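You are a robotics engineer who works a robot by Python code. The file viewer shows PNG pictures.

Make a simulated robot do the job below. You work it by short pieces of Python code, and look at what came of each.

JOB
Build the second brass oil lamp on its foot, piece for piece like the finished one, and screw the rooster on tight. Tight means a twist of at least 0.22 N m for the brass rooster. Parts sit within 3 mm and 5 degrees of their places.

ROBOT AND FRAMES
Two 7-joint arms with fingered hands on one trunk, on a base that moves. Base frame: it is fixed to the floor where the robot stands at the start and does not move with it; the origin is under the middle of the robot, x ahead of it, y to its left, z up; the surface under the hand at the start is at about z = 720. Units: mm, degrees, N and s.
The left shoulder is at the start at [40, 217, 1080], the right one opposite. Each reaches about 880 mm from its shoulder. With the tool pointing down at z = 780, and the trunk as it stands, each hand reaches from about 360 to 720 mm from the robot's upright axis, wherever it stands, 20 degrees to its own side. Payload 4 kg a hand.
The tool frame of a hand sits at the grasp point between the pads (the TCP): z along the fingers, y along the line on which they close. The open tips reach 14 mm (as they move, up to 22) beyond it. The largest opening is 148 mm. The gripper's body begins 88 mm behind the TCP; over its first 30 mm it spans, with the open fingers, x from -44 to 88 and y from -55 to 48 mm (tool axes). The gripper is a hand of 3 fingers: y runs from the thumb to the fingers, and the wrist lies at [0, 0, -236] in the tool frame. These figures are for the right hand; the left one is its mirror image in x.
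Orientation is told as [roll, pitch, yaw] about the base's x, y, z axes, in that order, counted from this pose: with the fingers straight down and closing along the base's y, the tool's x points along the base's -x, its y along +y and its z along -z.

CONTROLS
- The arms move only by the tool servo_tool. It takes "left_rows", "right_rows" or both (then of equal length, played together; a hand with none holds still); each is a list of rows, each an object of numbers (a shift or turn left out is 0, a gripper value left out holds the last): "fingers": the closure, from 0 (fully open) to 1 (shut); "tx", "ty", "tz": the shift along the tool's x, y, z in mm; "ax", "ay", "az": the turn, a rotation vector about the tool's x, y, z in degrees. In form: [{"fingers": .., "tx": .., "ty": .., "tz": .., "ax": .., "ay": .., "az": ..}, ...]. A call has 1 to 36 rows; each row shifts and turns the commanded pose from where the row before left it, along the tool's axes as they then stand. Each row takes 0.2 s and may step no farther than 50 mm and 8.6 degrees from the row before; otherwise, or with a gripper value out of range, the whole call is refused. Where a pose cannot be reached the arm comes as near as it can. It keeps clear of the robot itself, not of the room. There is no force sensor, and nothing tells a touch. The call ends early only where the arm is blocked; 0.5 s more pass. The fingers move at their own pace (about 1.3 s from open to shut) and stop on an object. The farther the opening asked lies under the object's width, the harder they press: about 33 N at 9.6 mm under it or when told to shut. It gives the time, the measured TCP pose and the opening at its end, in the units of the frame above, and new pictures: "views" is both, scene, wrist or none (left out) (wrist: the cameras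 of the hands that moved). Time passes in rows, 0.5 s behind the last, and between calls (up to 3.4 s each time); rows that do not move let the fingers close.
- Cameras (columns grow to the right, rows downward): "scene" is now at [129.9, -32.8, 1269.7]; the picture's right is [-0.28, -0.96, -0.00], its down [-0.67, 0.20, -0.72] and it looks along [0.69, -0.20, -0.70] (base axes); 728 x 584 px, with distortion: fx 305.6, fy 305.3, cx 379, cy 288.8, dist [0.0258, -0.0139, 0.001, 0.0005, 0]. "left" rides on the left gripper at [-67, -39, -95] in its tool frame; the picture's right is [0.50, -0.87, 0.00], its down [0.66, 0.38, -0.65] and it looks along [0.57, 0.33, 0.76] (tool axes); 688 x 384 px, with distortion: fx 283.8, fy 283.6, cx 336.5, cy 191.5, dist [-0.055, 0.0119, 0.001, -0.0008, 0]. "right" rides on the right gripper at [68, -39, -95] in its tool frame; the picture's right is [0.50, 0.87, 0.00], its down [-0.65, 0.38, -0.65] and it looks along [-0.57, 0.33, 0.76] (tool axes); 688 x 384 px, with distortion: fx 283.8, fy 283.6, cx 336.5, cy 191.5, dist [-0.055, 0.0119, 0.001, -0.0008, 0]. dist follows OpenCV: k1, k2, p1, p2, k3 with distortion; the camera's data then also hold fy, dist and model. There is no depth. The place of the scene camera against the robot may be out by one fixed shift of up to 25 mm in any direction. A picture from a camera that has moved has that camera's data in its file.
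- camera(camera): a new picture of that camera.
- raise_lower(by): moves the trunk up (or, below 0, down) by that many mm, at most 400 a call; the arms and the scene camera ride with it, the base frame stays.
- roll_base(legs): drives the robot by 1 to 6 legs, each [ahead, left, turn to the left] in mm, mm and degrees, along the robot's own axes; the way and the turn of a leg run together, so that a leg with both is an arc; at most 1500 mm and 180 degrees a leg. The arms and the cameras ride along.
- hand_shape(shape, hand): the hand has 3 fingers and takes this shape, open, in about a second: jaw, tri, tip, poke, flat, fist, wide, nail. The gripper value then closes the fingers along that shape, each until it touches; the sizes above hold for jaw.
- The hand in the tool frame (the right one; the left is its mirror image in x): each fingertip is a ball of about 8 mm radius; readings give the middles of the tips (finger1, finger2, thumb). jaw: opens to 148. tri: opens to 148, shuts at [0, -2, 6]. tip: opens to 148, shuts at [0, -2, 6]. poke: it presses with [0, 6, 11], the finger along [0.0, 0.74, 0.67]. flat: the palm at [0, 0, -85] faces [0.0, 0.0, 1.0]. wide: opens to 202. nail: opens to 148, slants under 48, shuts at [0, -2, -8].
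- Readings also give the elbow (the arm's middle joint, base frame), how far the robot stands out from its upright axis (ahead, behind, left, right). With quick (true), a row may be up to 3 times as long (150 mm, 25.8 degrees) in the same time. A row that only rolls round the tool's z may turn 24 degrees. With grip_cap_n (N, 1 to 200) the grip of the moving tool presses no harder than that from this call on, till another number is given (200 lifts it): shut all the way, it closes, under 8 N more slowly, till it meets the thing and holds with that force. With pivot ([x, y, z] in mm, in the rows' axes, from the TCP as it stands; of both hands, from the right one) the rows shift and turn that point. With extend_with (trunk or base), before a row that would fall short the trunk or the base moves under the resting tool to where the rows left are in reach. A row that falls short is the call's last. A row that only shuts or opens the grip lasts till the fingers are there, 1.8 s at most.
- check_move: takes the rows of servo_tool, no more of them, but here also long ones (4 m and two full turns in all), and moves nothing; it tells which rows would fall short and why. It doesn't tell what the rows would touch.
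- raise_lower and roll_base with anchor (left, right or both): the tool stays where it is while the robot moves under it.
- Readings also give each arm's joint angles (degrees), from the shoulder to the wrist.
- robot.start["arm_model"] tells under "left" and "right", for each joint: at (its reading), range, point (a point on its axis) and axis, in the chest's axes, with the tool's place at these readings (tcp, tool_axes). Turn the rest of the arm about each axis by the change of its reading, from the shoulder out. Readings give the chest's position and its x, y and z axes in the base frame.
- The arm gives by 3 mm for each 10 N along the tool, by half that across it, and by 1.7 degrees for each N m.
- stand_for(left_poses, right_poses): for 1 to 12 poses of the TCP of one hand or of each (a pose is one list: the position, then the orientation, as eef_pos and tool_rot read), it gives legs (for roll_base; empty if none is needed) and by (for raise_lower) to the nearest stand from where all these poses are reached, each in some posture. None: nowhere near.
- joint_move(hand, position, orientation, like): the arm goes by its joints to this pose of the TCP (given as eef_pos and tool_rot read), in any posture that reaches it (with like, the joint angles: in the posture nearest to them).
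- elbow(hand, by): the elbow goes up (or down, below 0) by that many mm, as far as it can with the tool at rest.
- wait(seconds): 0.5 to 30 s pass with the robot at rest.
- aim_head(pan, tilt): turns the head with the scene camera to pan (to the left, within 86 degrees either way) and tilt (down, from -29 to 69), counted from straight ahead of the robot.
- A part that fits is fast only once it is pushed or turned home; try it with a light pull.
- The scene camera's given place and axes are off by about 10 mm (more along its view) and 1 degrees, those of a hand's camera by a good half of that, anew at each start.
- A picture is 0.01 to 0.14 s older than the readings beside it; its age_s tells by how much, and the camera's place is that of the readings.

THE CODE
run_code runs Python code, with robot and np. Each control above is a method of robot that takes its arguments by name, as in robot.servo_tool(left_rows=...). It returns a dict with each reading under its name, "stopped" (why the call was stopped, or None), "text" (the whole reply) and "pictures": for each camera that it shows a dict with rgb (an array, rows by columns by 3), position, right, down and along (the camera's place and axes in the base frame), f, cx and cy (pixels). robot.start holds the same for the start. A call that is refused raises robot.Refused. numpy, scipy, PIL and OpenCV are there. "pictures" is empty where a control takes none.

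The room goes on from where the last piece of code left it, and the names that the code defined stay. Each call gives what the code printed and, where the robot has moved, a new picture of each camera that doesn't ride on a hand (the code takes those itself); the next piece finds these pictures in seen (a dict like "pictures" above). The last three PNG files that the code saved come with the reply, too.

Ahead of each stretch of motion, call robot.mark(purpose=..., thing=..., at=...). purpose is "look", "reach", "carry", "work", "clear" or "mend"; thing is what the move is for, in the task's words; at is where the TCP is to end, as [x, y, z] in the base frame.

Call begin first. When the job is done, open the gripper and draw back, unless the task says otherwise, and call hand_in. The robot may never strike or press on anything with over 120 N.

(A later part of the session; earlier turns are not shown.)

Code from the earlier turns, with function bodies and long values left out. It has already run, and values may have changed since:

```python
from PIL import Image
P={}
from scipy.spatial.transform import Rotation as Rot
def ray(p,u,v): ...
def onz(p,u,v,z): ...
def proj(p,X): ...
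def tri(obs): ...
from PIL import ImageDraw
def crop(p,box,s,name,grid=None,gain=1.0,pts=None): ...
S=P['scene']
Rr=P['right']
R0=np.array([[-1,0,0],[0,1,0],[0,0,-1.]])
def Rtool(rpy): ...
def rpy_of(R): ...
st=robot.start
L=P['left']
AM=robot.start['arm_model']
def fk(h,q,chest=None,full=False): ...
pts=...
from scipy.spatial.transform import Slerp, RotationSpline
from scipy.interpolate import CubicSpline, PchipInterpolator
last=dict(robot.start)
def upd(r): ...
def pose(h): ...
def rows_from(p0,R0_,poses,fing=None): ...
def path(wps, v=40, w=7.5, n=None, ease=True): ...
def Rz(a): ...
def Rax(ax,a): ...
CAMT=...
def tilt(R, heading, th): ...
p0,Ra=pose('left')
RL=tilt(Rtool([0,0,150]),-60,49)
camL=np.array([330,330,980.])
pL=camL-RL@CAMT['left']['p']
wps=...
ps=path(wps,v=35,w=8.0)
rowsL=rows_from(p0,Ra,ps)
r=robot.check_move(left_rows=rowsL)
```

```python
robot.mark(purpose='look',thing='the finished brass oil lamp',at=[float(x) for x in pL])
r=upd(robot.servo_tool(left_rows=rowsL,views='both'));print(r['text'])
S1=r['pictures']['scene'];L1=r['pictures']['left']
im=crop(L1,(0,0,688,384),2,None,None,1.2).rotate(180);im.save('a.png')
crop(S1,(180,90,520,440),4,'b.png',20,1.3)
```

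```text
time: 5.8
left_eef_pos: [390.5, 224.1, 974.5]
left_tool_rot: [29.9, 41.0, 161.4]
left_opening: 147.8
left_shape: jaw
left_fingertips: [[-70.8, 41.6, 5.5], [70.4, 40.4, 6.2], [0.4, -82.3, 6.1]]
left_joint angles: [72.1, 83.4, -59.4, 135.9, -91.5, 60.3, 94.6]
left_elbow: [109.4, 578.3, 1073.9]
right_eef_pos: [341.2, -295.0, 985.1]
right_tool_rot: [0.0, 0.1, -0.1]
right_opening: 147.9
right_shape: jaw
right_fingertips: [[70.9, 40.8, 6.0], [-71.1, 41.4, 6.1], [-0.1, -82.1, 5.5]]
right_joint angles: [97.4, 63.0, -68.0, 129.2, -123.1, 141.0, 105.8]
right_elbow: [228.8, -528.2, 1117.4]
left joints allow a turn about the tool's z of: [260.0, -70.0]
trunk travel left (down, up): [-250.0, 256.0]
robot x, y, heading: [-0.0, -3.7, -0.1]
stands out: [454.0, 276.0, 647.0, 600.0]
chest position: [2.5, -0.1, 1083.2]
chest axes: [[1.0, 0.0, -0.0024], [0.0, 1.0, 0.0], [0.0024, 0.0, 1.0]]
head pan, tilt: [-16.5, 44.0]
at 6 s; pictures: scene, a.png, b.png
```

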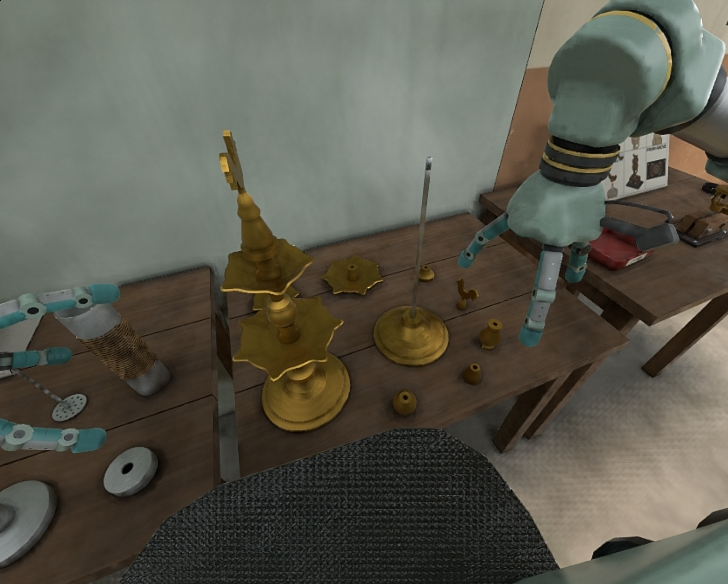

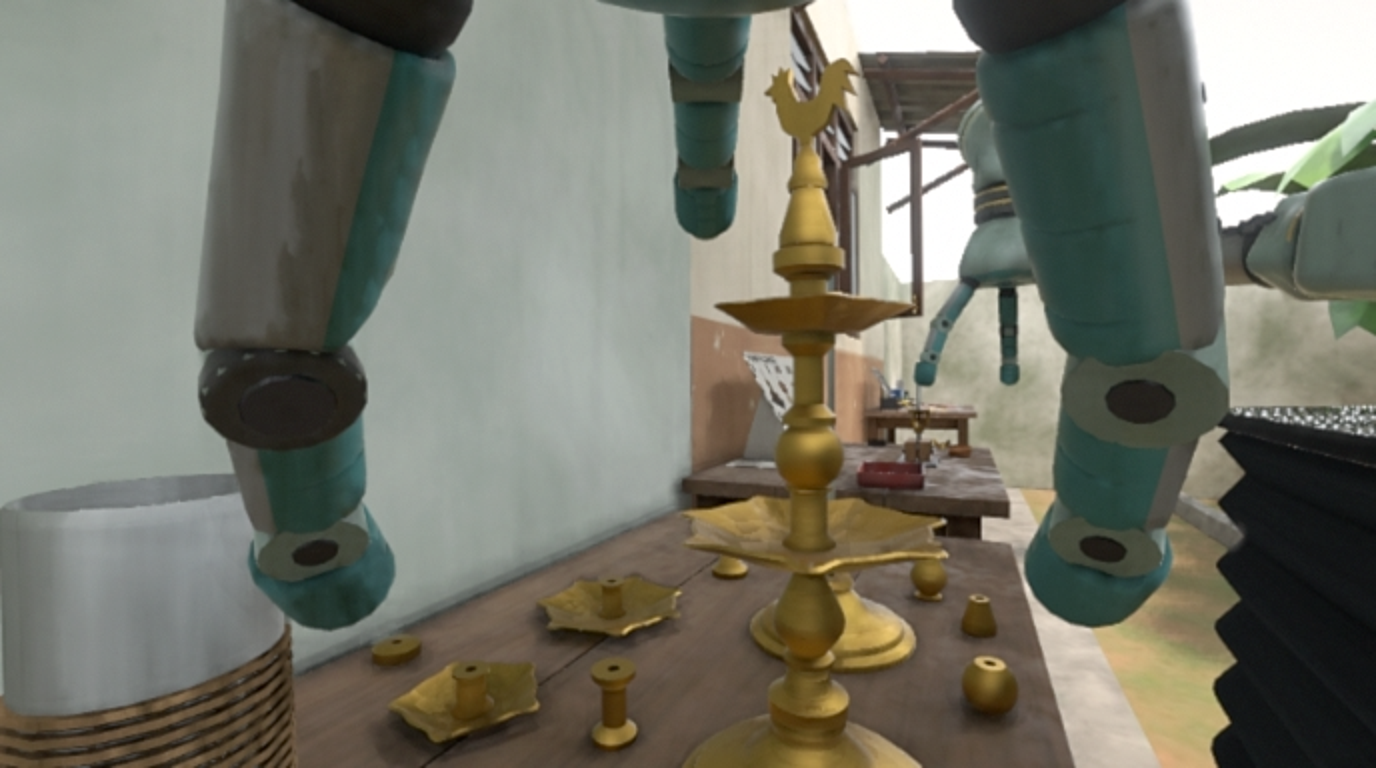

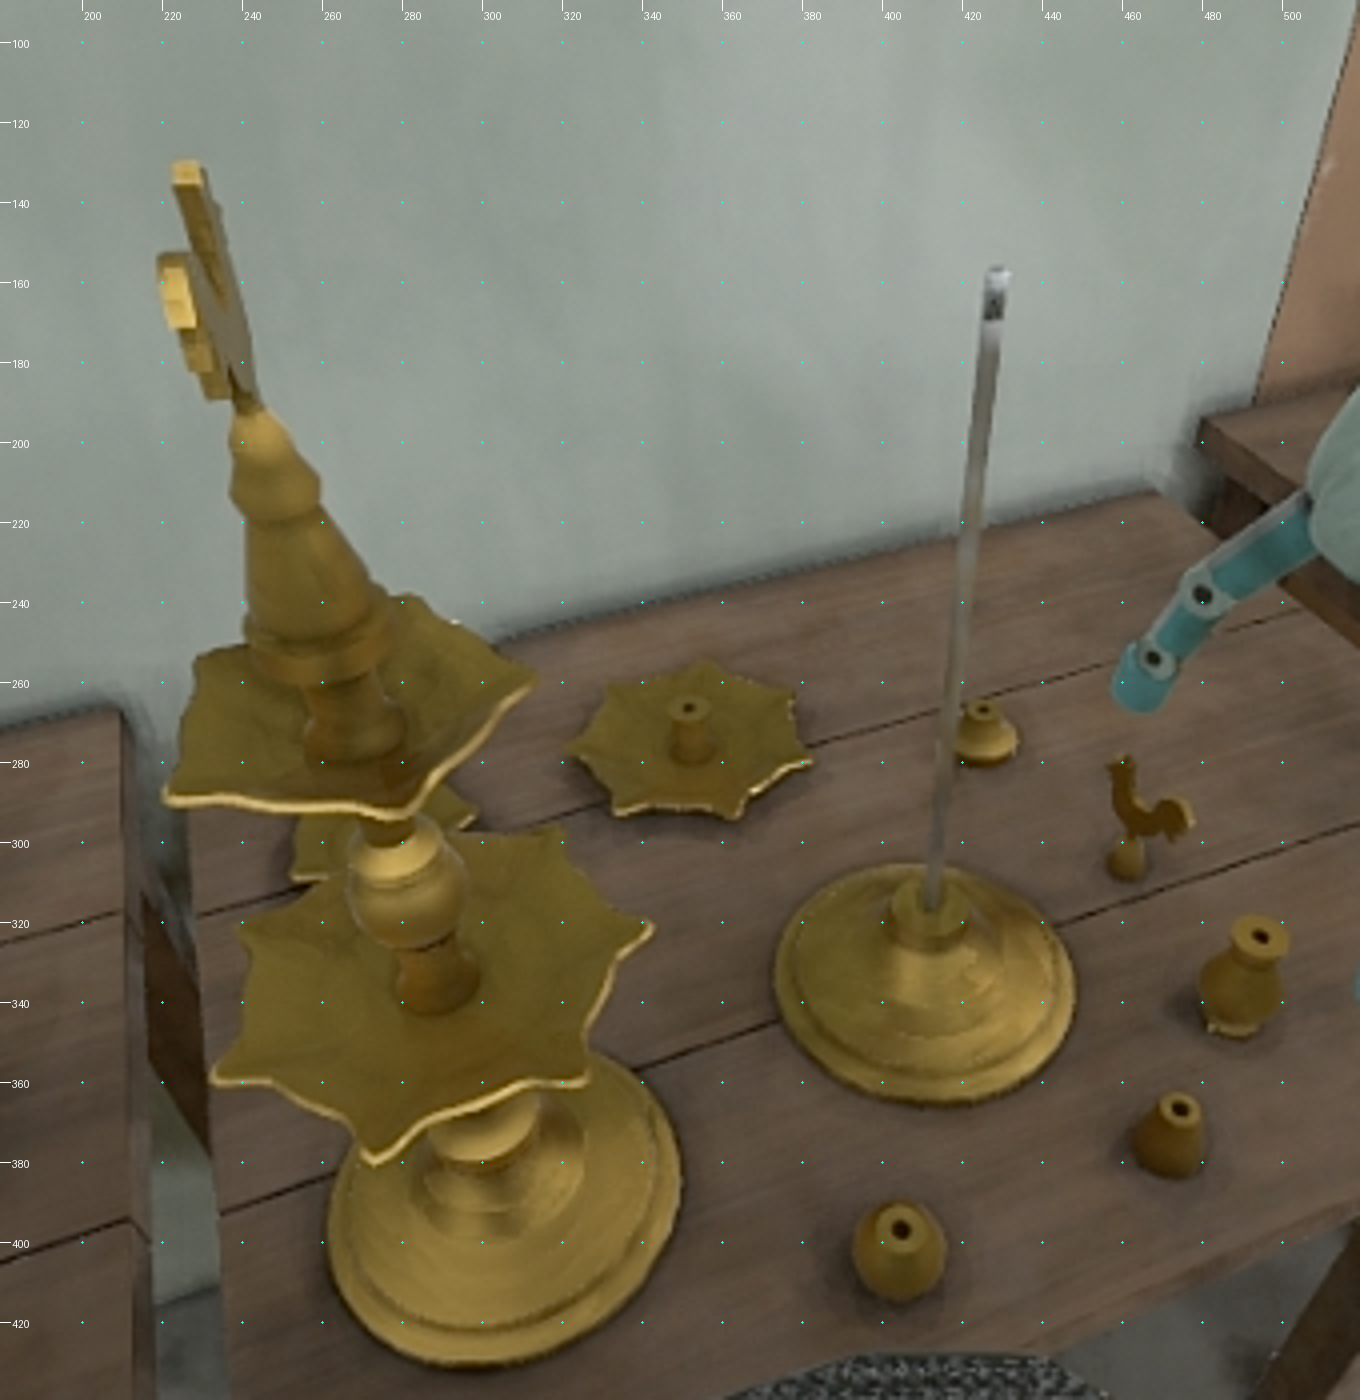

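```python
def shot(c,n=1):
    ps=[robot.camera(camera=c)['pictures'][c] for _ in range(n)]
    p=dict(ps[-1]); 
    if n>1: p['rgb']=np.round(np.mean([x['rgb'].astype(float) for x in ps],0)).astype(np.uint8)
    return p
L1=shot('left',4);S1=shot('scene',4);R1=shot('right',4)
def cropr(p,box,s,name,grid=None,gain=1.0,pts=None):
    # as crop, but turned by 180 degrees, labels in original pixels
    im=crop(p,box,s,None,None,gain,pts).rotate(180);d=ImageDraw.Draw(im);W,H=im.size
    if grid:
        for x in range((box[0]//grid+1)*grid,box[2],grid):
            X=W-(x+.5-box[0])*s; d.text((X+2,10),str(x),fill=(255,0,0))
            for y in range((box[1]//grid+1)*grid,box[3],grid):
                Y=H-(y+.5-box[1])*s; d.ellipse([X-1,Y-1,X+1,Y+1],fill=(0,255,255))
        for y in range((box[1]//grid+1)*grid,box[3],grid):
            Y=H-(y+.5-box[1])*s; d.text((2,Y-4),str(y),fill=(255,0,0))
    if name: im.save(name)
    return im
cropr(L1,(165,0,365,150),7,'a.png',10,1.3)
cropr(L1,(210,130,350,365),6,'b.png',10,1.3)
cropr(L1,(335,0,515,110),7,'c.png',10,1.3)
```

```text
at 6 s; pictures: a.png, b.png, c.png
```

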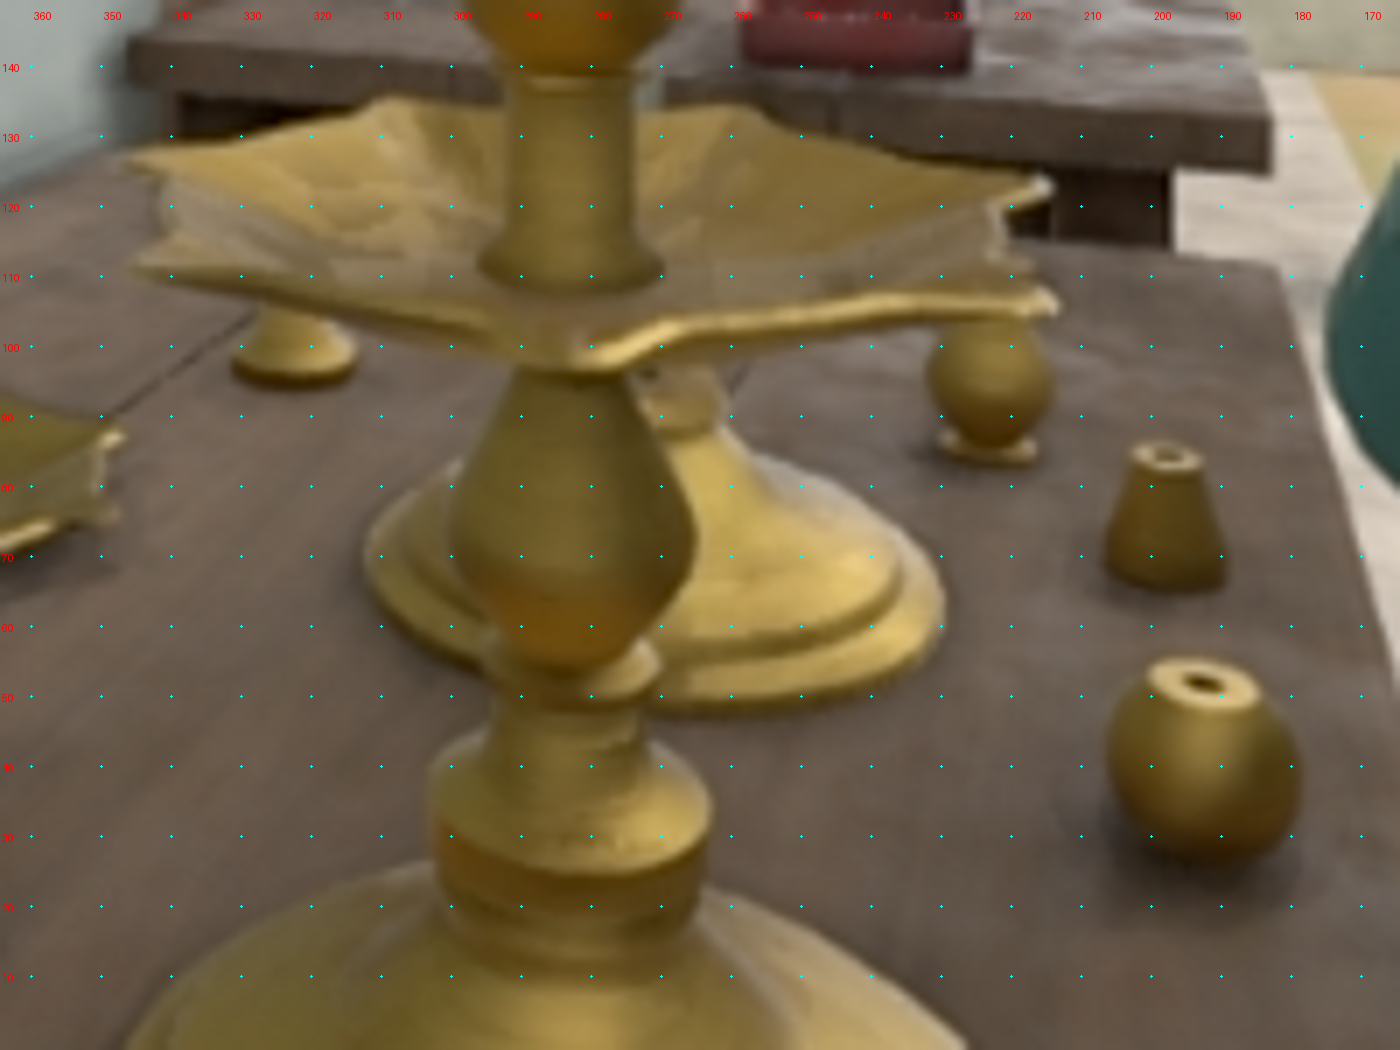

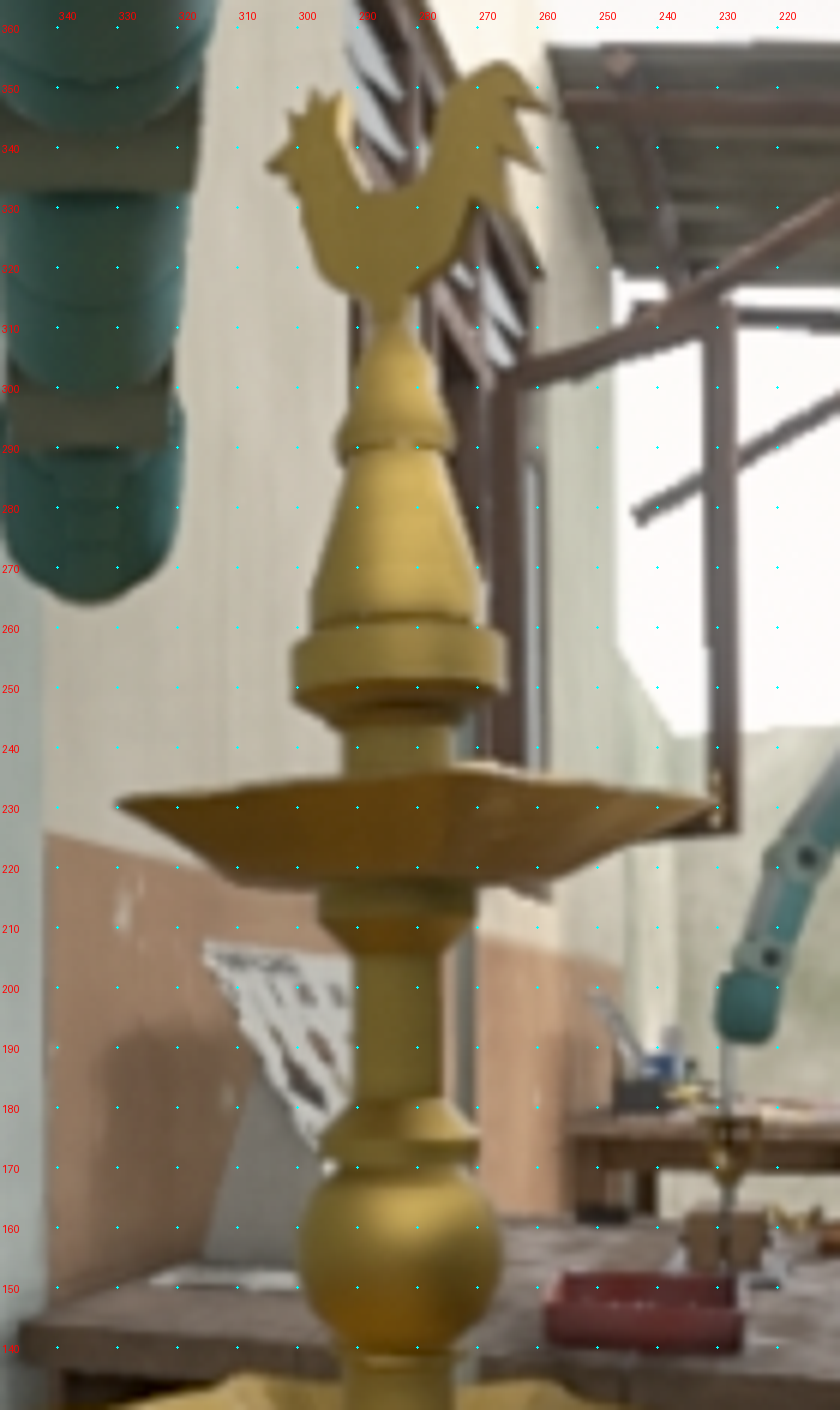

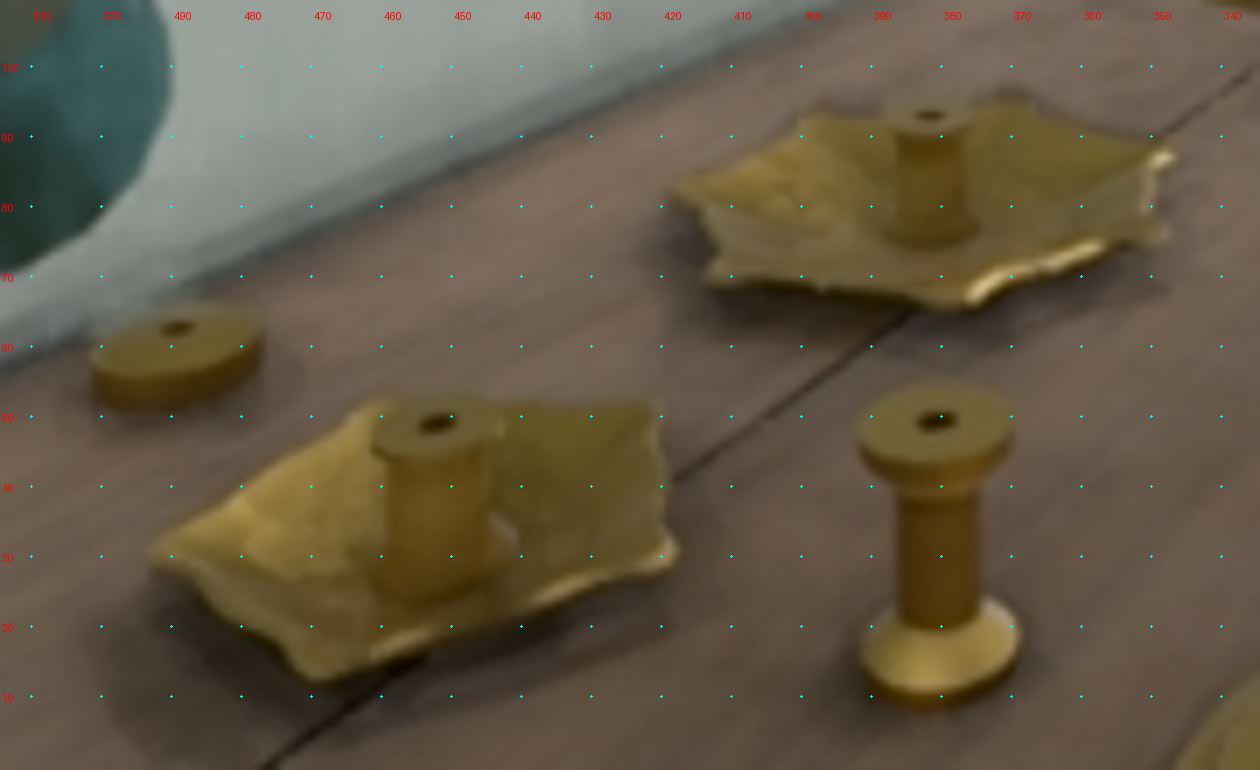

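```python
def gray(p): return p['rgb'].astype(float)@np.array([.5,.4,.1])
def darkc(p,u,v,r=4):
    g=gray(p)
    for it in range(3):
        x0,y0=int(round(u)),int(round(v));R_=int(np.ceil(r))+1
        w=g[y0-R_:y0+R_+1,x0-R_:x0+R_+1];yy,xx=np.mgrid[y0-R_:y0+R_+1,x0-R_:x0+R_+1]
        m=np.hypot(xx-u,yy-v)<=r
        hi=np.percentile(w[m],70);lo=w[m].min()
        wt=np.clip((hi-w)/(hi-lo)-0.25,0,1)*m
        u=(wt*xx).sum()/wt.sum();v=(wt*yy).sum()/wt.sum()
    return float(u),float(v)
def tiles(items,name,half=16,s=10,cols=4,gain=1.3):
    ims=[]
    for it in items:
        p,u,v=it[:3];pts=it[3] if len(it)>3 else [(u,v)]
        x0,y0=int(round(u)),int(round(v))
        im=crop(p,(x0-half,y0-half,x0+half,y0+half),s,None,10,gain,pts);ims.append(im)
    W=2*half*s;rows=(len(ims)+cols-1)//cols
    out=Image.new('RGB',(int(W*min(cols,len(ims))),int(W*rows)))
    for i,im in enumerate(ims): out.paste(im,(int((i%cols)*W),int((i//cols)*W)))
    out.save(name)
O={}
for n,uv in dict(ball=(404.7,396.7),cone=(474.5,366.7),vase=(494.5,323.5),bell=(425,267),big=(351.7,266.3)).items(): O[('S1',n)]=darkc(S1,*uv,3.2)
for n,uv,rr_ in [('ball',(434.5,117.5),5),('cone',(325,69.5),5.5),('vase',(239.5,95),6),('bell',(222,220),3.5),('big',(307,270),3.2),('small',(394,289),3),('spool',(418,264),3)]: O[('R1',n)]=darkc(R1,*uv,rr_)
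for n,uv in dict(ball=(192.7,52),cone=(197.7,84.4),big=(381.6,93),small=(452,49),spool=(380.7,49.4),ring=(489,62.6)).items(): O[('L1',n)]=darkc(L1,*uv,3.0)
IM=dict(S1=S1,R1=R1,L1=L1,S0=S)
print(O)
tiles([(IM[k[0]],*uv) for k,uv in O.items()],'a.png',14,9,6)
tiles([(S1,428.7,164),(S1,412,315),(R1,326,188),(R1,352,302),(S1,465,293),(R1,220,160)],'b.png',24,10,3)
```

```text
{('S1', 'ball'): (404.87230896847854, 397.06683907485115), ('S1', 'cone'): (474.5671351547183, 366.8181847242349), ('S1', 'vase'): (494.77700329002397, 323.7173367534712), ('S1', 'bell'): (425.52042177276365, 266.3031805557735), ('S1', 'big'): (351.78993142665996, 266.49832747951154), ('R1', 'ball'): (433.6051703502753, 117.61587808186388), ('R1', 'cone'): (323.9756654963294, 69.3515097350782), ('R1', 'vase'): (237.96988963989767, 94.33348608087982), ('R1', 'bell'): (221.19927526853888, 219.94831111686293), ('R1', 'big'): (306.43504901960785, 270.49607843137255), ('R1', 'small'): (393.61536745845876, 289.04352998029816), ('R1', 'spool'): (417.9892037786775, 263.98830409356725), ('L1', 'ball'): (192.55955801885128, 51.818710064602676), ('L1', 'cone'): (197.59321237461404, 82.10623525575863), ('L1', 'big'): (381.6770763625549, 92.20284035987807), ('L1', 'small'): (451.97561636412894, 48.986453535627206), ('L1', 'spool'): (380.63921357392945, 49.30535954753568), ('L1', 'ring'): (489.17420024535244, 62.55534585259978)}
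at 6 s; pictures: a.png, b.png
```

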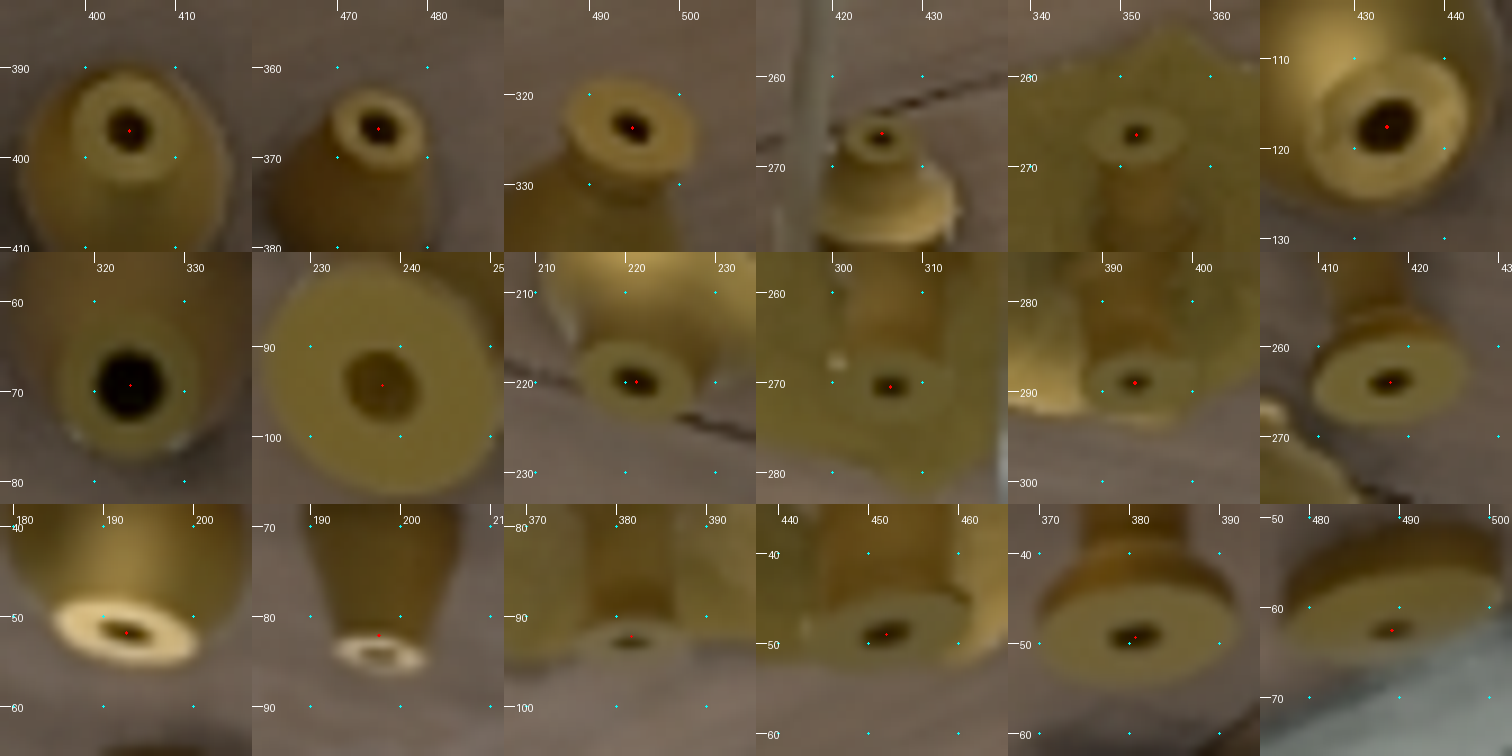

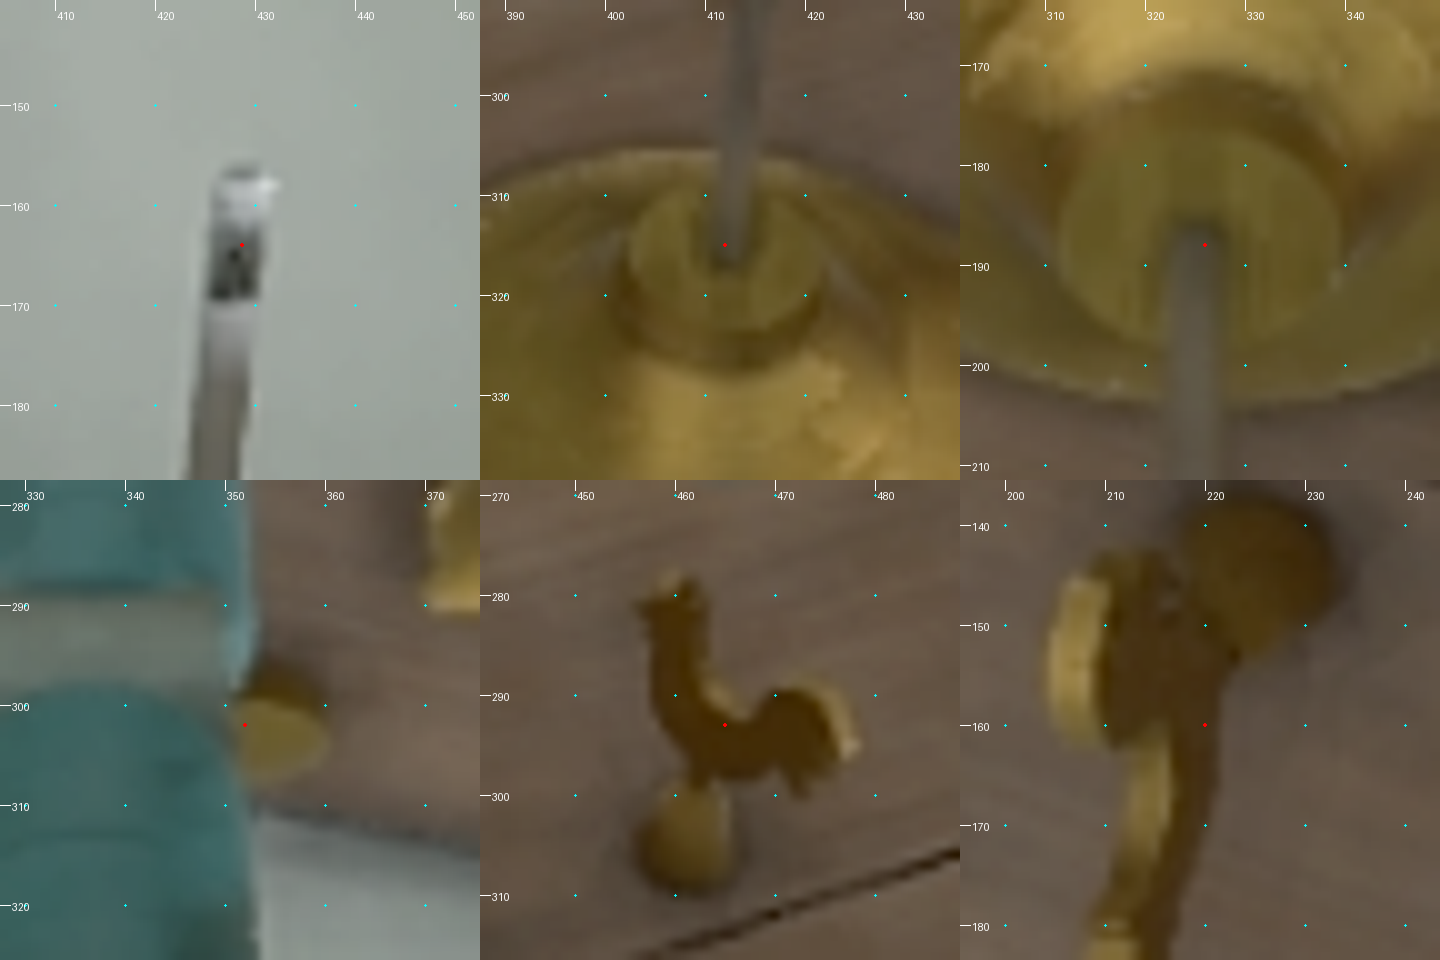

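```python
crop(S1,(210,120,400,390),5,'a.png',10,1.3)
crop(R1,(255,225,505,325),6,'b.png',10,1.3)
tp=[]
for h,p in [('left',L1),('right',R1)]:
    q,Q=pose(h)
    for t in last[h+'_fingertips']:
        X=q+Q@np.array(t);uv=proj(p,X)[0];tp.append((p,*uv));print(h,uv,proj(S1,X)[0])
tiles(tp,'c.png',50,4,3)
```

```text
left [143.53886867  88.32715207] [ 96.9123402  446.78429006]
left [337.33346976 274.3023055 ] [111.80063781 305.91398668]
left [529.53608109  86.82789367] [ 65.53172806 361.96449882]
right [529.43085707  84.32119152] [533.69755899 351.85937981]
right [335.40105462 275.77381877] [470.72886262 272.3102664 ]
right [138.07996268  83.03976148] [578.85503217 288.04324481]
at 6 s; pictures: a.png, b.png, c.png
```

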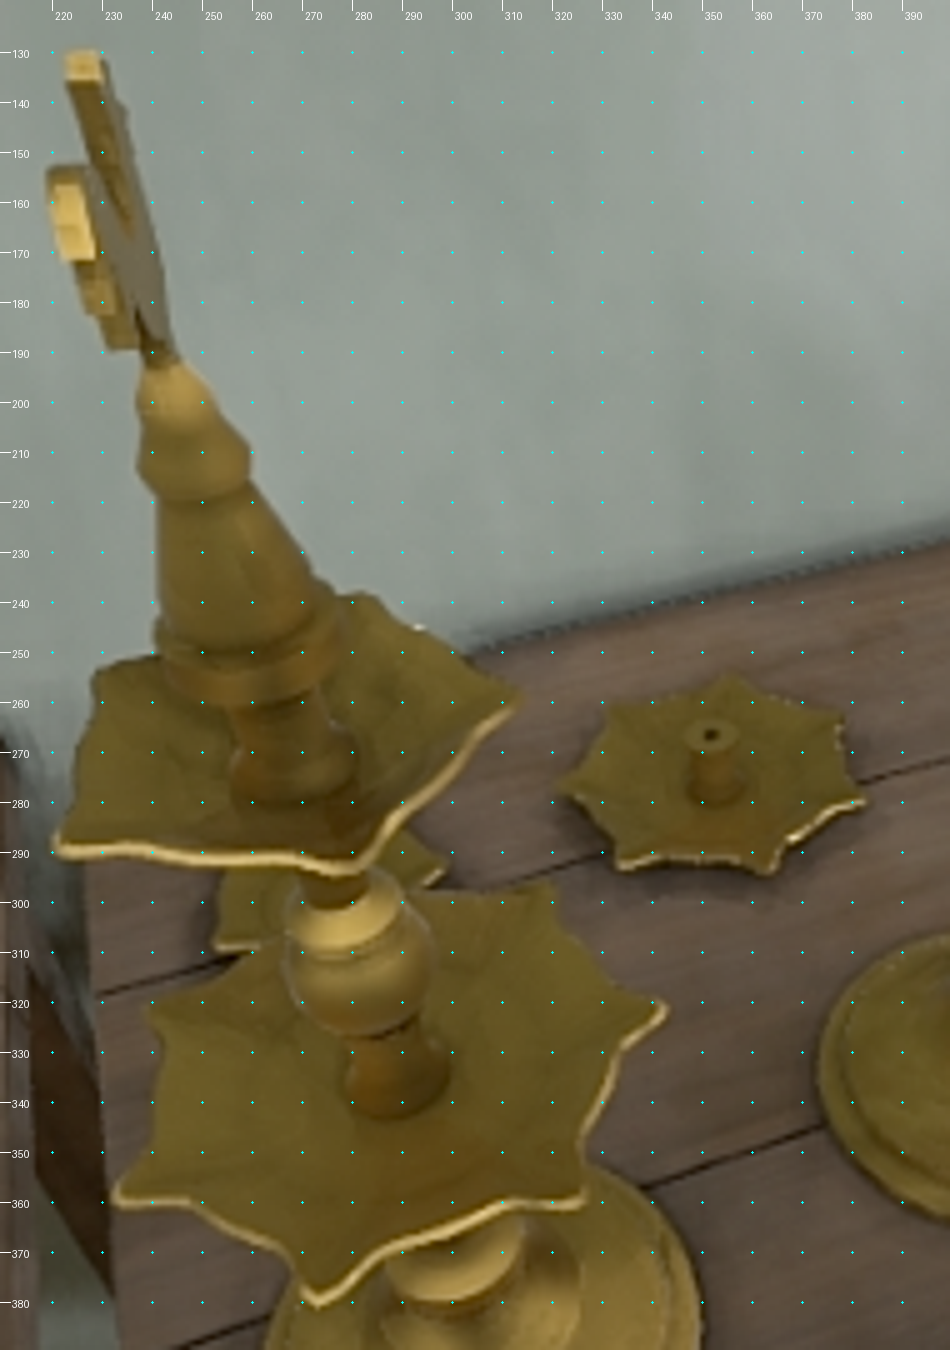

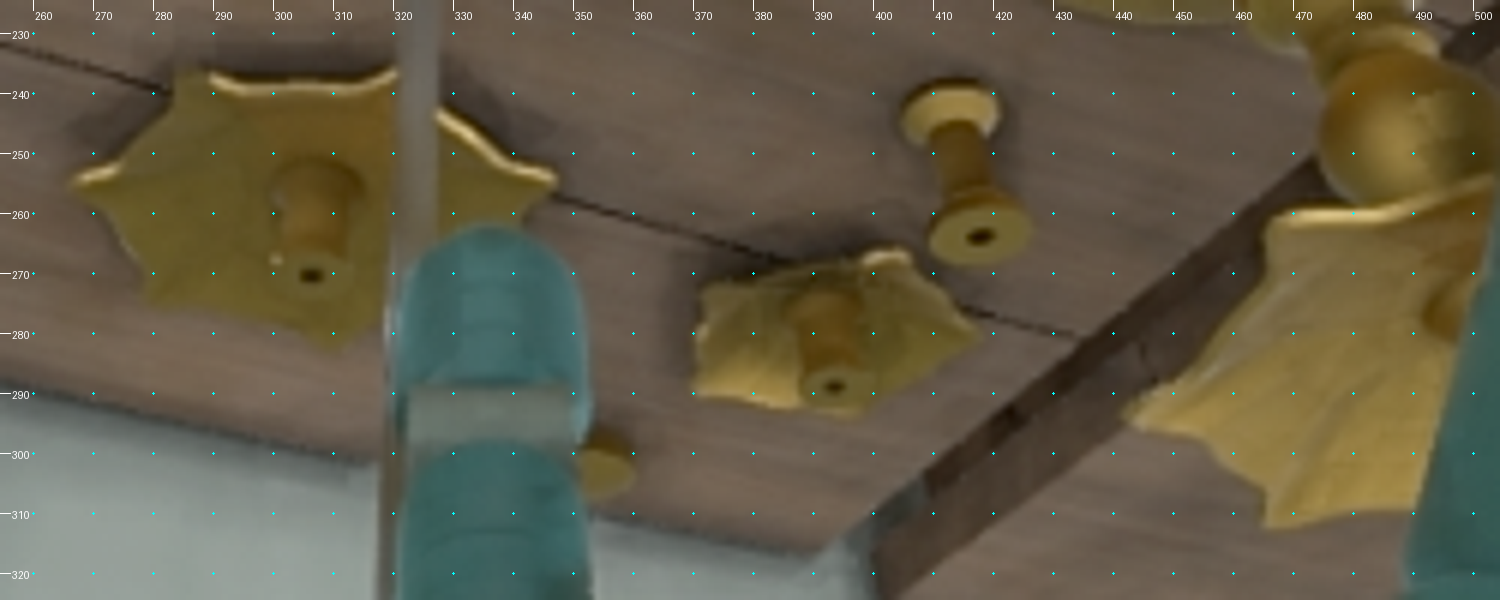

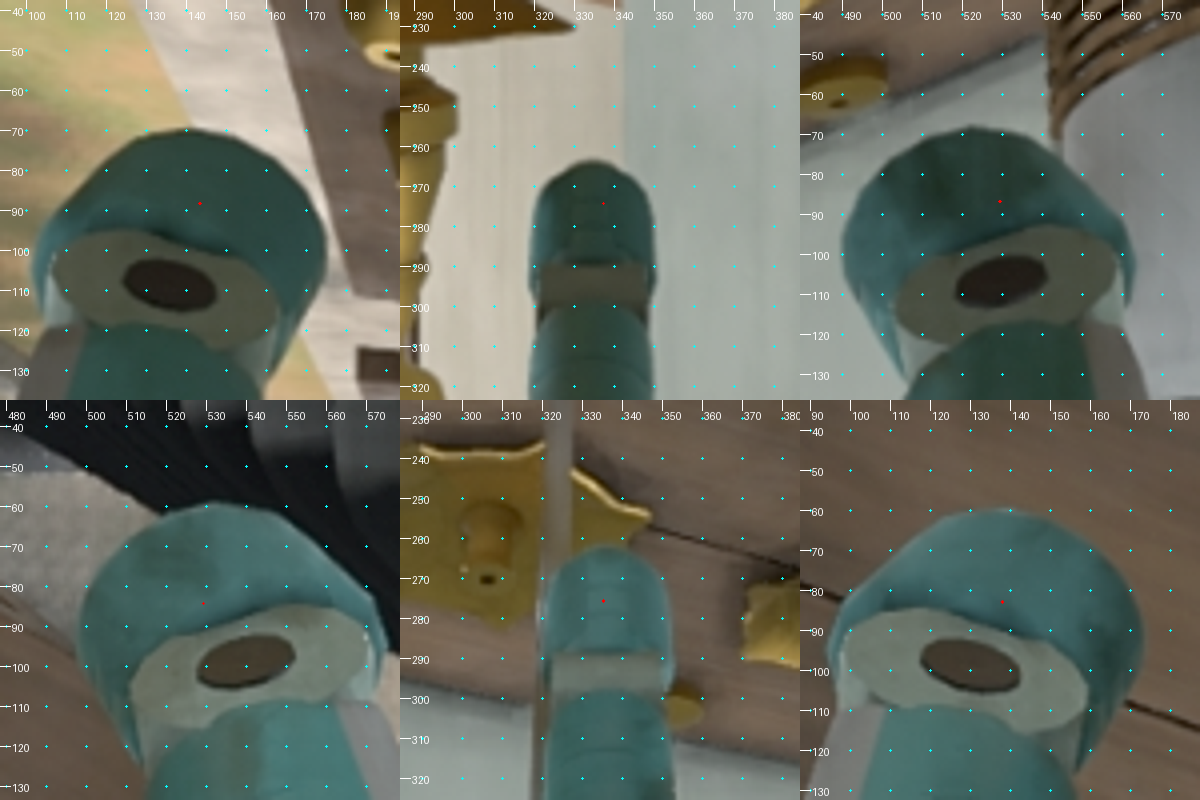

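```python
from scipy.optimize import least_squares
O[('S1','bell')]=(425.3,266.8);O[('L1','cone')]=(197.6,84.4);O[('L1','big')]=(381.6,92.9)
O[('S1','foot')]=(412.0,315.8);O[('R1','foot')]=(325.4,187.6);O[('R1','ring')]=(350.0,302.8)
CAM={'S0':'scene','S1':'scene','R1':'right','L1':'left'}
def corr(p,c):
    A=np.stack([p['right'],p['down'],p['along']],1)
    U,_,Vt=np.linalg.svd(A);A=U@Vt
    B=A@Rot.from_rotvec(np.radians(c[3:6])).as_matrix()
    q=dict(p);q['position']=np.array(p['position'])+A@c[:3];q['right'],q['down'],q['along']=B[:,0],B[:,1],B[:,2];return q
tips={'big':{'S1':[(320.5,277),(333,293),(363.5,294),(382.5,280),(378,263),(355.5,254),(331,261)],'R1':[(266,255),(284,236),(347,254.5),(310,283.5),(278.5,275)],'L1':[(419.5,82),(413.5,69),(378,66),(347.5,76),(347,87),(369,97),(399,93)]},
 'fbig':{'S1':[(232,359),(273,380.5),(326.5,360),(343,321.5),(319,296),(238.5,321.5)],'R1':[(466,261),(441.5,293.5),(465.5,312.5)],'L1':[(346,126),(346,111),(281,98),(214,106),(215,123),(259,134.5),(310,135.5)]},
 'fsmall':{'S1':[(220,289),(280,294),(314,260.5),(283,238),(228,254)],'L1':[(330,230.5),(230,230.5)]},
 'small':{'L1':[(493,31),(469.5,12.5),(418,30.5),(421,52),(461,52.5)],'R1':[(418,280),(405,266),(372,272.5),(370,290),(396,294)],'S1':[(252.5,309),(299,293.5)]}}
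for k,z,n in [('big',742,7),('fbig',900,7),('fsmall',1028,5),('small',742,5)]:
    for im,l in tips[k].items():
        if im=='L1' and k=='fsmall': continue
        X=np.array([onz(IM[im],*uv,z) for uv in l]);print(k,im,X[:,:2].round().tolist())
poses={'S0':{h:(np.array(st[h+'_eef_pos']),Rtool(st[h+'_tool_rot'])) for h in('left','right')}}
for k in('S1','R1','L1'): poses[k]={h:pose(h) for h in('left','right')}
tiles([(S,232,405),(S,375.5,297),(S1,530,336),(S1,464.5,259),(S1,574.5,273),(S1,96,439),(S1,111,293),(S1,62,356)],'a.png',24,7,4)
tiles([(L1,135.5,108.5),(L1,529.5,106.7),(R1,536.3,98.7),(R1,130,98.5),(L1,118,183),(L1,543,178.5),(R1,564,174),(R1,113.5,174)],'b.png',35,5,4)
```

```text
big S1 [[736.0, -54.0], [669.0, -74.0], [644.0, -145.0], [680.0, -204.0], [749.0, -213.0], [805.0, -163.0], [793.0, -92.0]]
big R1 [[739.0, -223.0], [668.0, -215.0], [657.0, -87.0], [787.0, -102.0], [791.0, -175.0]]
big L1 [[788.0, -102.0], [728.0, -61.0], [661.0, -86.0], [637.0, -155.0], [668.0, -208.0], [753.0, -238.0], [797.0, -178.0]]
fbig S1 [[418.0, 97.0], [368.0, 44.0], [379.0, -29.0], [440.0, -65.0], [507.0, -38.0], [487.0, 91.0]]
fbig R1 [[425.0, -83.0], [488.0, -58.0], [510.0, 8.0]]
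fbig L1 [[508.0, 44.0], [474.0, 98.0], [406.0, 104.0], [360.0, 55.0], [368.0, -14.0], [430.0, -56.0], [495.0, -30.0]]
fsmall S1 [[419.0, 70.0], [392.0, 6.0], [441.0, -39.0], [501.0, -5.0], [485.0, 65.0]]
small L1 [[732.0, 97.0], [663.0, 106.0], [637.0, 39.0], [690.0, -5.0], [749.0, 30.0]]
small R1 [[658.0, 96.0], [631.0, 37.0], [684.0, -9.0], [744.0, 28.0], [729.0, 90.0]]
small S1 [[670.0, 113.0], [691.0, 5.0]]
at 6 s; pictures: a.png, b.png
```

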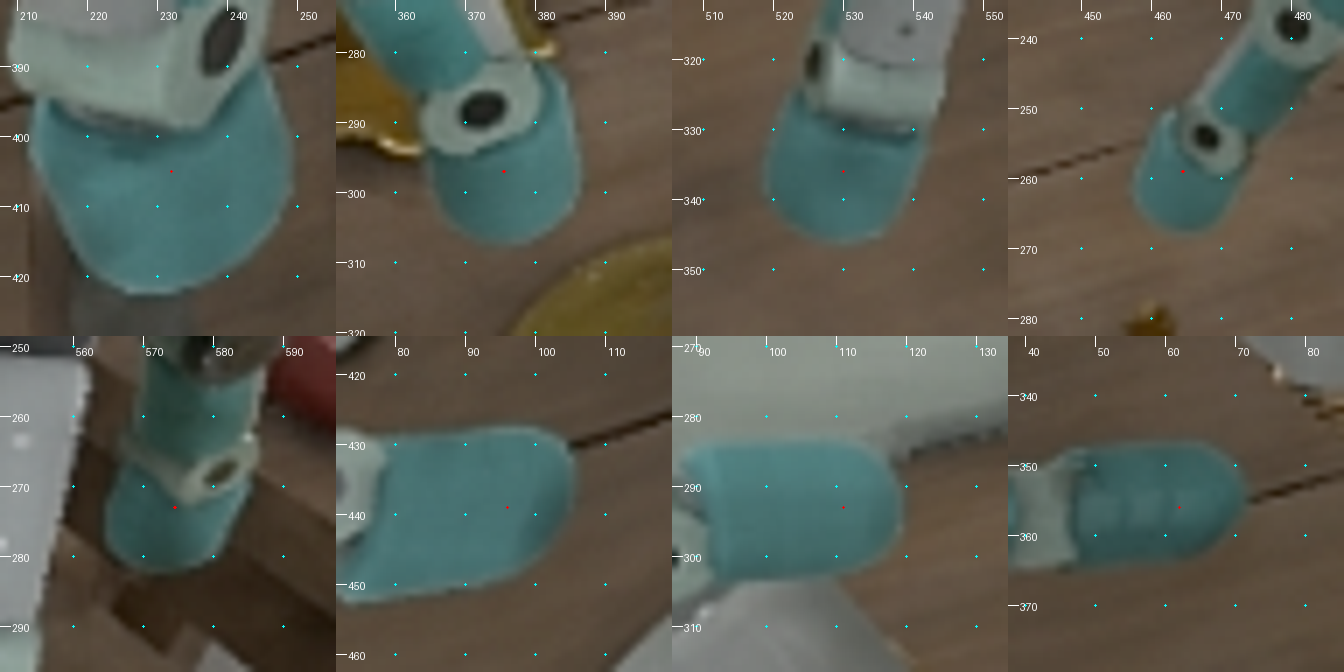

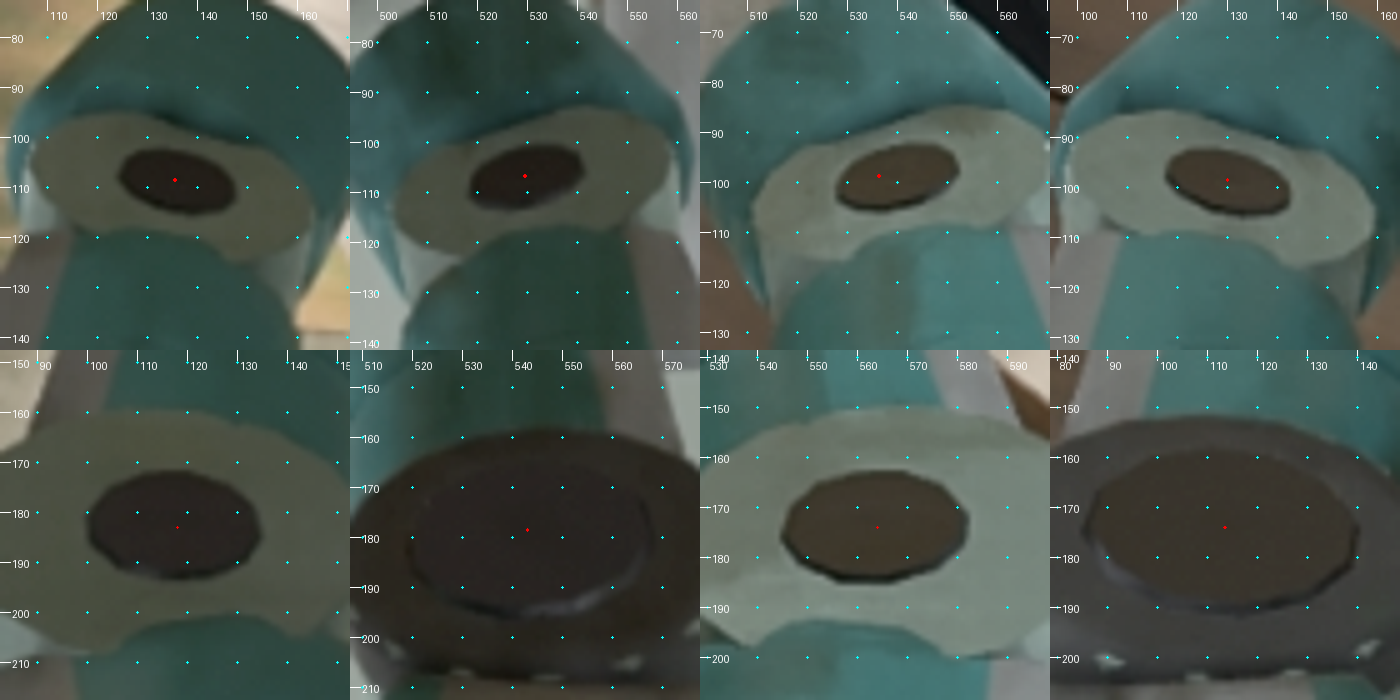

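```python
FAZ={'right':[30,150,270],'left':[150,30,270]}  # azimuth of finger1, finger2, thumb in the tool frame
def floc(h,i,rho,tau,z):
    a=np.radians(FAZ[h][i]);e=np.array([np.cos(a),np.sin(a),0]);t=np.array([-np.sin(a),np.cos(a),0]);return rho*e+tau*t+np.array([0,0,z])
# observations of finger points: (image, hand, finger, kind, side, uv, sigma)
FO=[('S0','left',1,'tip',0,(229.5,407),2),('S0','left',2,'tip',0,(375.5,297),1.5),('S1','right',0,'tip',0,(529,336.5),1),('S1','right',1,'tip',0,(464.5,260.5),1),('S1','right',2,'tip',0,(573.5,275),1.2),
('S1','left',0,'tip',0,(95,438),1.5),('S1','left',1,'tip',0,(109.5,293),1.5),('S1','left',2,'tip',0,(62.5,355),1.5),
('L1','left',0,'tip',0,(143,96),3),('L1','left',1,'tip',0,(334.5,278),1.2),('L1','left',2,'tip',0,(521,95),3),
('R1','right',0,'tip',0,(531,86),3),('R1','right',1,'tip',0,(337,277),1.2),('R1','right',2,'tip',0,(140,86),3),
('L1','left',0,'pin',1,(136,108.3),.8),('L1','left',2,'pin',-1,(529.7,106.7),.8),('R1','right',0,'pin',-1,(540,98.5),.8),('R1','right',2,'pin',1,(130.3,98.6),.8),
('S0','left',2,'pin',-1,(372.4,288),1),('S1','right',1,'pin',-1,(467.7,254),1)]
# choose the side of each pin as the one that faces the camera
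for j,f in enumerate(FO):
    if f[3]=='pin':
        q,Q=poses[f[0]][f[1]];d=[np.linalg.norm(q+Q@floc(f[1],f[2],82,s*9,-10)-IM[f[0]]['position']) for s in(1,-1)]
        FO[j]=f[:4]+(1 if d[0]<d[1] else -1,)+f[5:]
PT={}
for n in set(k[1] for k in O): PT[n]=tri([(IM[k[0]],*uv) for k,uv in O.items() if k[1]==n])[0]
DI={'big':[720,-148,742,83,78],'fbig':[436,15,900,83,105],'fsmall':[440,15,1028,60,115],'small':[690,50,742,60,50]}
NT={'big':7,'fbig':7,'fsmall':5,'small':5}
CC={c:np.zeros(6) for c in('scene','left','right')}
FP={'tip':[82,0,5.],'pin':[82,9,-10.]}
def BA(verbose=True):
    names=sorted(PT);dn=sorted(DI);cn=['scene','left','right'];ims=sorted(set(k[0] for k in O)|set(f[0] for f in FO))
    x0=np.concatenate([CC[c] for c in cn]+[PT[n] for n in names]+[DI[d] for d in dn]+[FP['tip'],FP['pin']]+[np.zeros(6*len(ims))])
    def unpack(x):
        i=0;C={};
        for c in cn: C[c]=x[i:i+6];i+=6
        Pn={}
        for n in names: Pn[n]=x[i:i+3];i+=3
        D={}
        for d in dn: D[d]=x[i:i+5];i+=5
        F={'tip':x[i:i+3],'pin':x[i+3:i+6]};i+=6
        E={k:x[i+6*j:i+6*j+6] for j,k in enumerate(ims)}
        return C,Pn,D,F,E
    def res(x,lab=None):
        C,Pn,D,F,E=unpack(x);I={k:corr(IM[k],C[CAM[k]]+E[k]) for k in ims};r=[]
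        def add(n,e,s):
            r.extend(np.atleast_1d(e)/s)
            if lab is not None: lab.append((n,np.round(e,2)))
        for k,uv in O.items(): add(k,proj(I[k[0]],Pn[k[1]])[0]-uv,0.3)
        for d in dn:
            cx,cy,z,rad,ph=D[d];a=np.radians(ph+360/NT[d]*np.arange(NT[d]));X=np.stack([cx+rad*np.cos(a),cy+rad*np.sin(a),z+0*a],1)
            for im,l in tips[d].items():
                pr=proj(I[im],X)
                for uv in l:
                    e=pr-uv;add((d,im),e[np.argmin((e**2).sum(1))],1.0)
        for d in('big','small'):
            if d in Pn: add(('c',d),D[d][:2]-Pn[d][:2],0.2)
        add('cf',D['fbig'][:2]-D['fsmall'][:2],0.3);add('r',D['fbig'][3]-D['big'][3],.5);add('r',D['fsmall'][3]-D['small'][3],.5);add('z',D['big'][2]-D['small'][2],1.5)
        for im,h,i,kind,s,uv,sg in FO:
            q,Q=poses[im][h];f=F[kind];add((im,h,i,kind),proj(I[im],q+Q@floc(h,i,f[0],s*f[1],f[2]))[0]-uv,sg)
        add('F',F['tip']-[82,0,5.5],np.array([1,1,1.]));add('F',F['pin']-[82,9,-10],5)
        add('cs',C['scene'],np.array([15,15,15,.8,.8,.8]))
        for c in cn[1:]: add(c,C[c],np.array([3,3,4,.5,.5,.5]))
        for k in ims: r.extend(E[k]/np.array([.25,.25,.25,.06,.06,.06]))
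        return np.array(r)
    s=least_squares(res,x0,loss='soft_l1',f_scale=2)
    C,Pn,D,F,E=unpack(s.x);CC.update(C);PT.update(Pn);DI.update(D);FP.update(F)
    sd=np.sqrt(np.diag(np.linalg.inv(s.jac.T@s.jac)));sC,sP,_,_,_=unpack(sd)
    if verbose:
        lab=[];res(s.x,lab)
        print('cost',s.cost,[(n,e.tolist()) for n,e in lab if isinstance(n,tuple) and np.abs(e).max()>(0.5 if n in O else 1.5)])
        for c in cn: print(c,C[c].round(2),sC[c].round(2))
        for n in names: print(n,Pn[n].round(1),sP[n].round(1))
        for d in dn: print(d,np.round(D[d],1))
        print(F)
    return E
E=BA()
def cc(p,c): return corr(p,CC[c])
```

```text
cost 34.85636538499061 [(('R1', 'ring'), [-0.08, 0.89]), (('big', 'L1'), [-0.34, 1.68]), (('big', 'L1'), [0.17, -1.71]), (('S0', 'left', 1, 'tip'), [3.12, -0.77]), (('L1', 'left', 0, 'tip'), [2.83, -0.68]), (('R1', 'right', 0, 'tip'), [-2.01, 0.69])]
scene [ 3.71 19.7  -2.27  0.77  0.27  0.87] [1.15 1.25 1.23 0.17 0.15 0.11]
left [ 1.32 -1.3  -6.05  0.39  0.02  0.13] [0.44 0.79 1.03 0.16 0.12 0.13]
right [-1.25 -0.43 -4.11  0.14  0.33  0.35] [0.59 0.82 0.98 0.14 0.19 0.13]
ball [ 348.2 -146.8  754.6] [0.8 0.7 1.2]
bell [ 672.5 -327.9  748.4] [2.8 1.2 2.4]
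big [ 719.6 -142.1  759. ] [1.8 0.9 1.6]
cone [ 366.2 -294.1  752.6] [0.9 0.7 1.5]
foot [ 499.2 -219.2  778.6] [1.2 0.7 1.6]
ring [836.   33.5 731.1] [2.5 1.1 2. ]
small [696.1  58.  754.8] [1.7 0.9 1.5]
spool [582.2  24.4 770.9] [1.2 0.9 1.3]
vase [ 426.1 -366.5  784.2] [1.2 0.9 2.1]
big [ 719.6 -142.1  735.1   83.8   82. ]
fbig [439.1  16.7 891.2  83.8 110.7]
fsmall [ 439.    16.7 1018.4   59.3  120.2]
small [696.1  58.  735.3  59.3  48.3]
{'tip': array([8.42504519e+01, 3.00818716e-20, 6.05851505e+00]), 'pin': array([ 79.59702422,   5.4064995 , -11.22341926])}
at 6 s; pictures: none, as the robot has not moved
```

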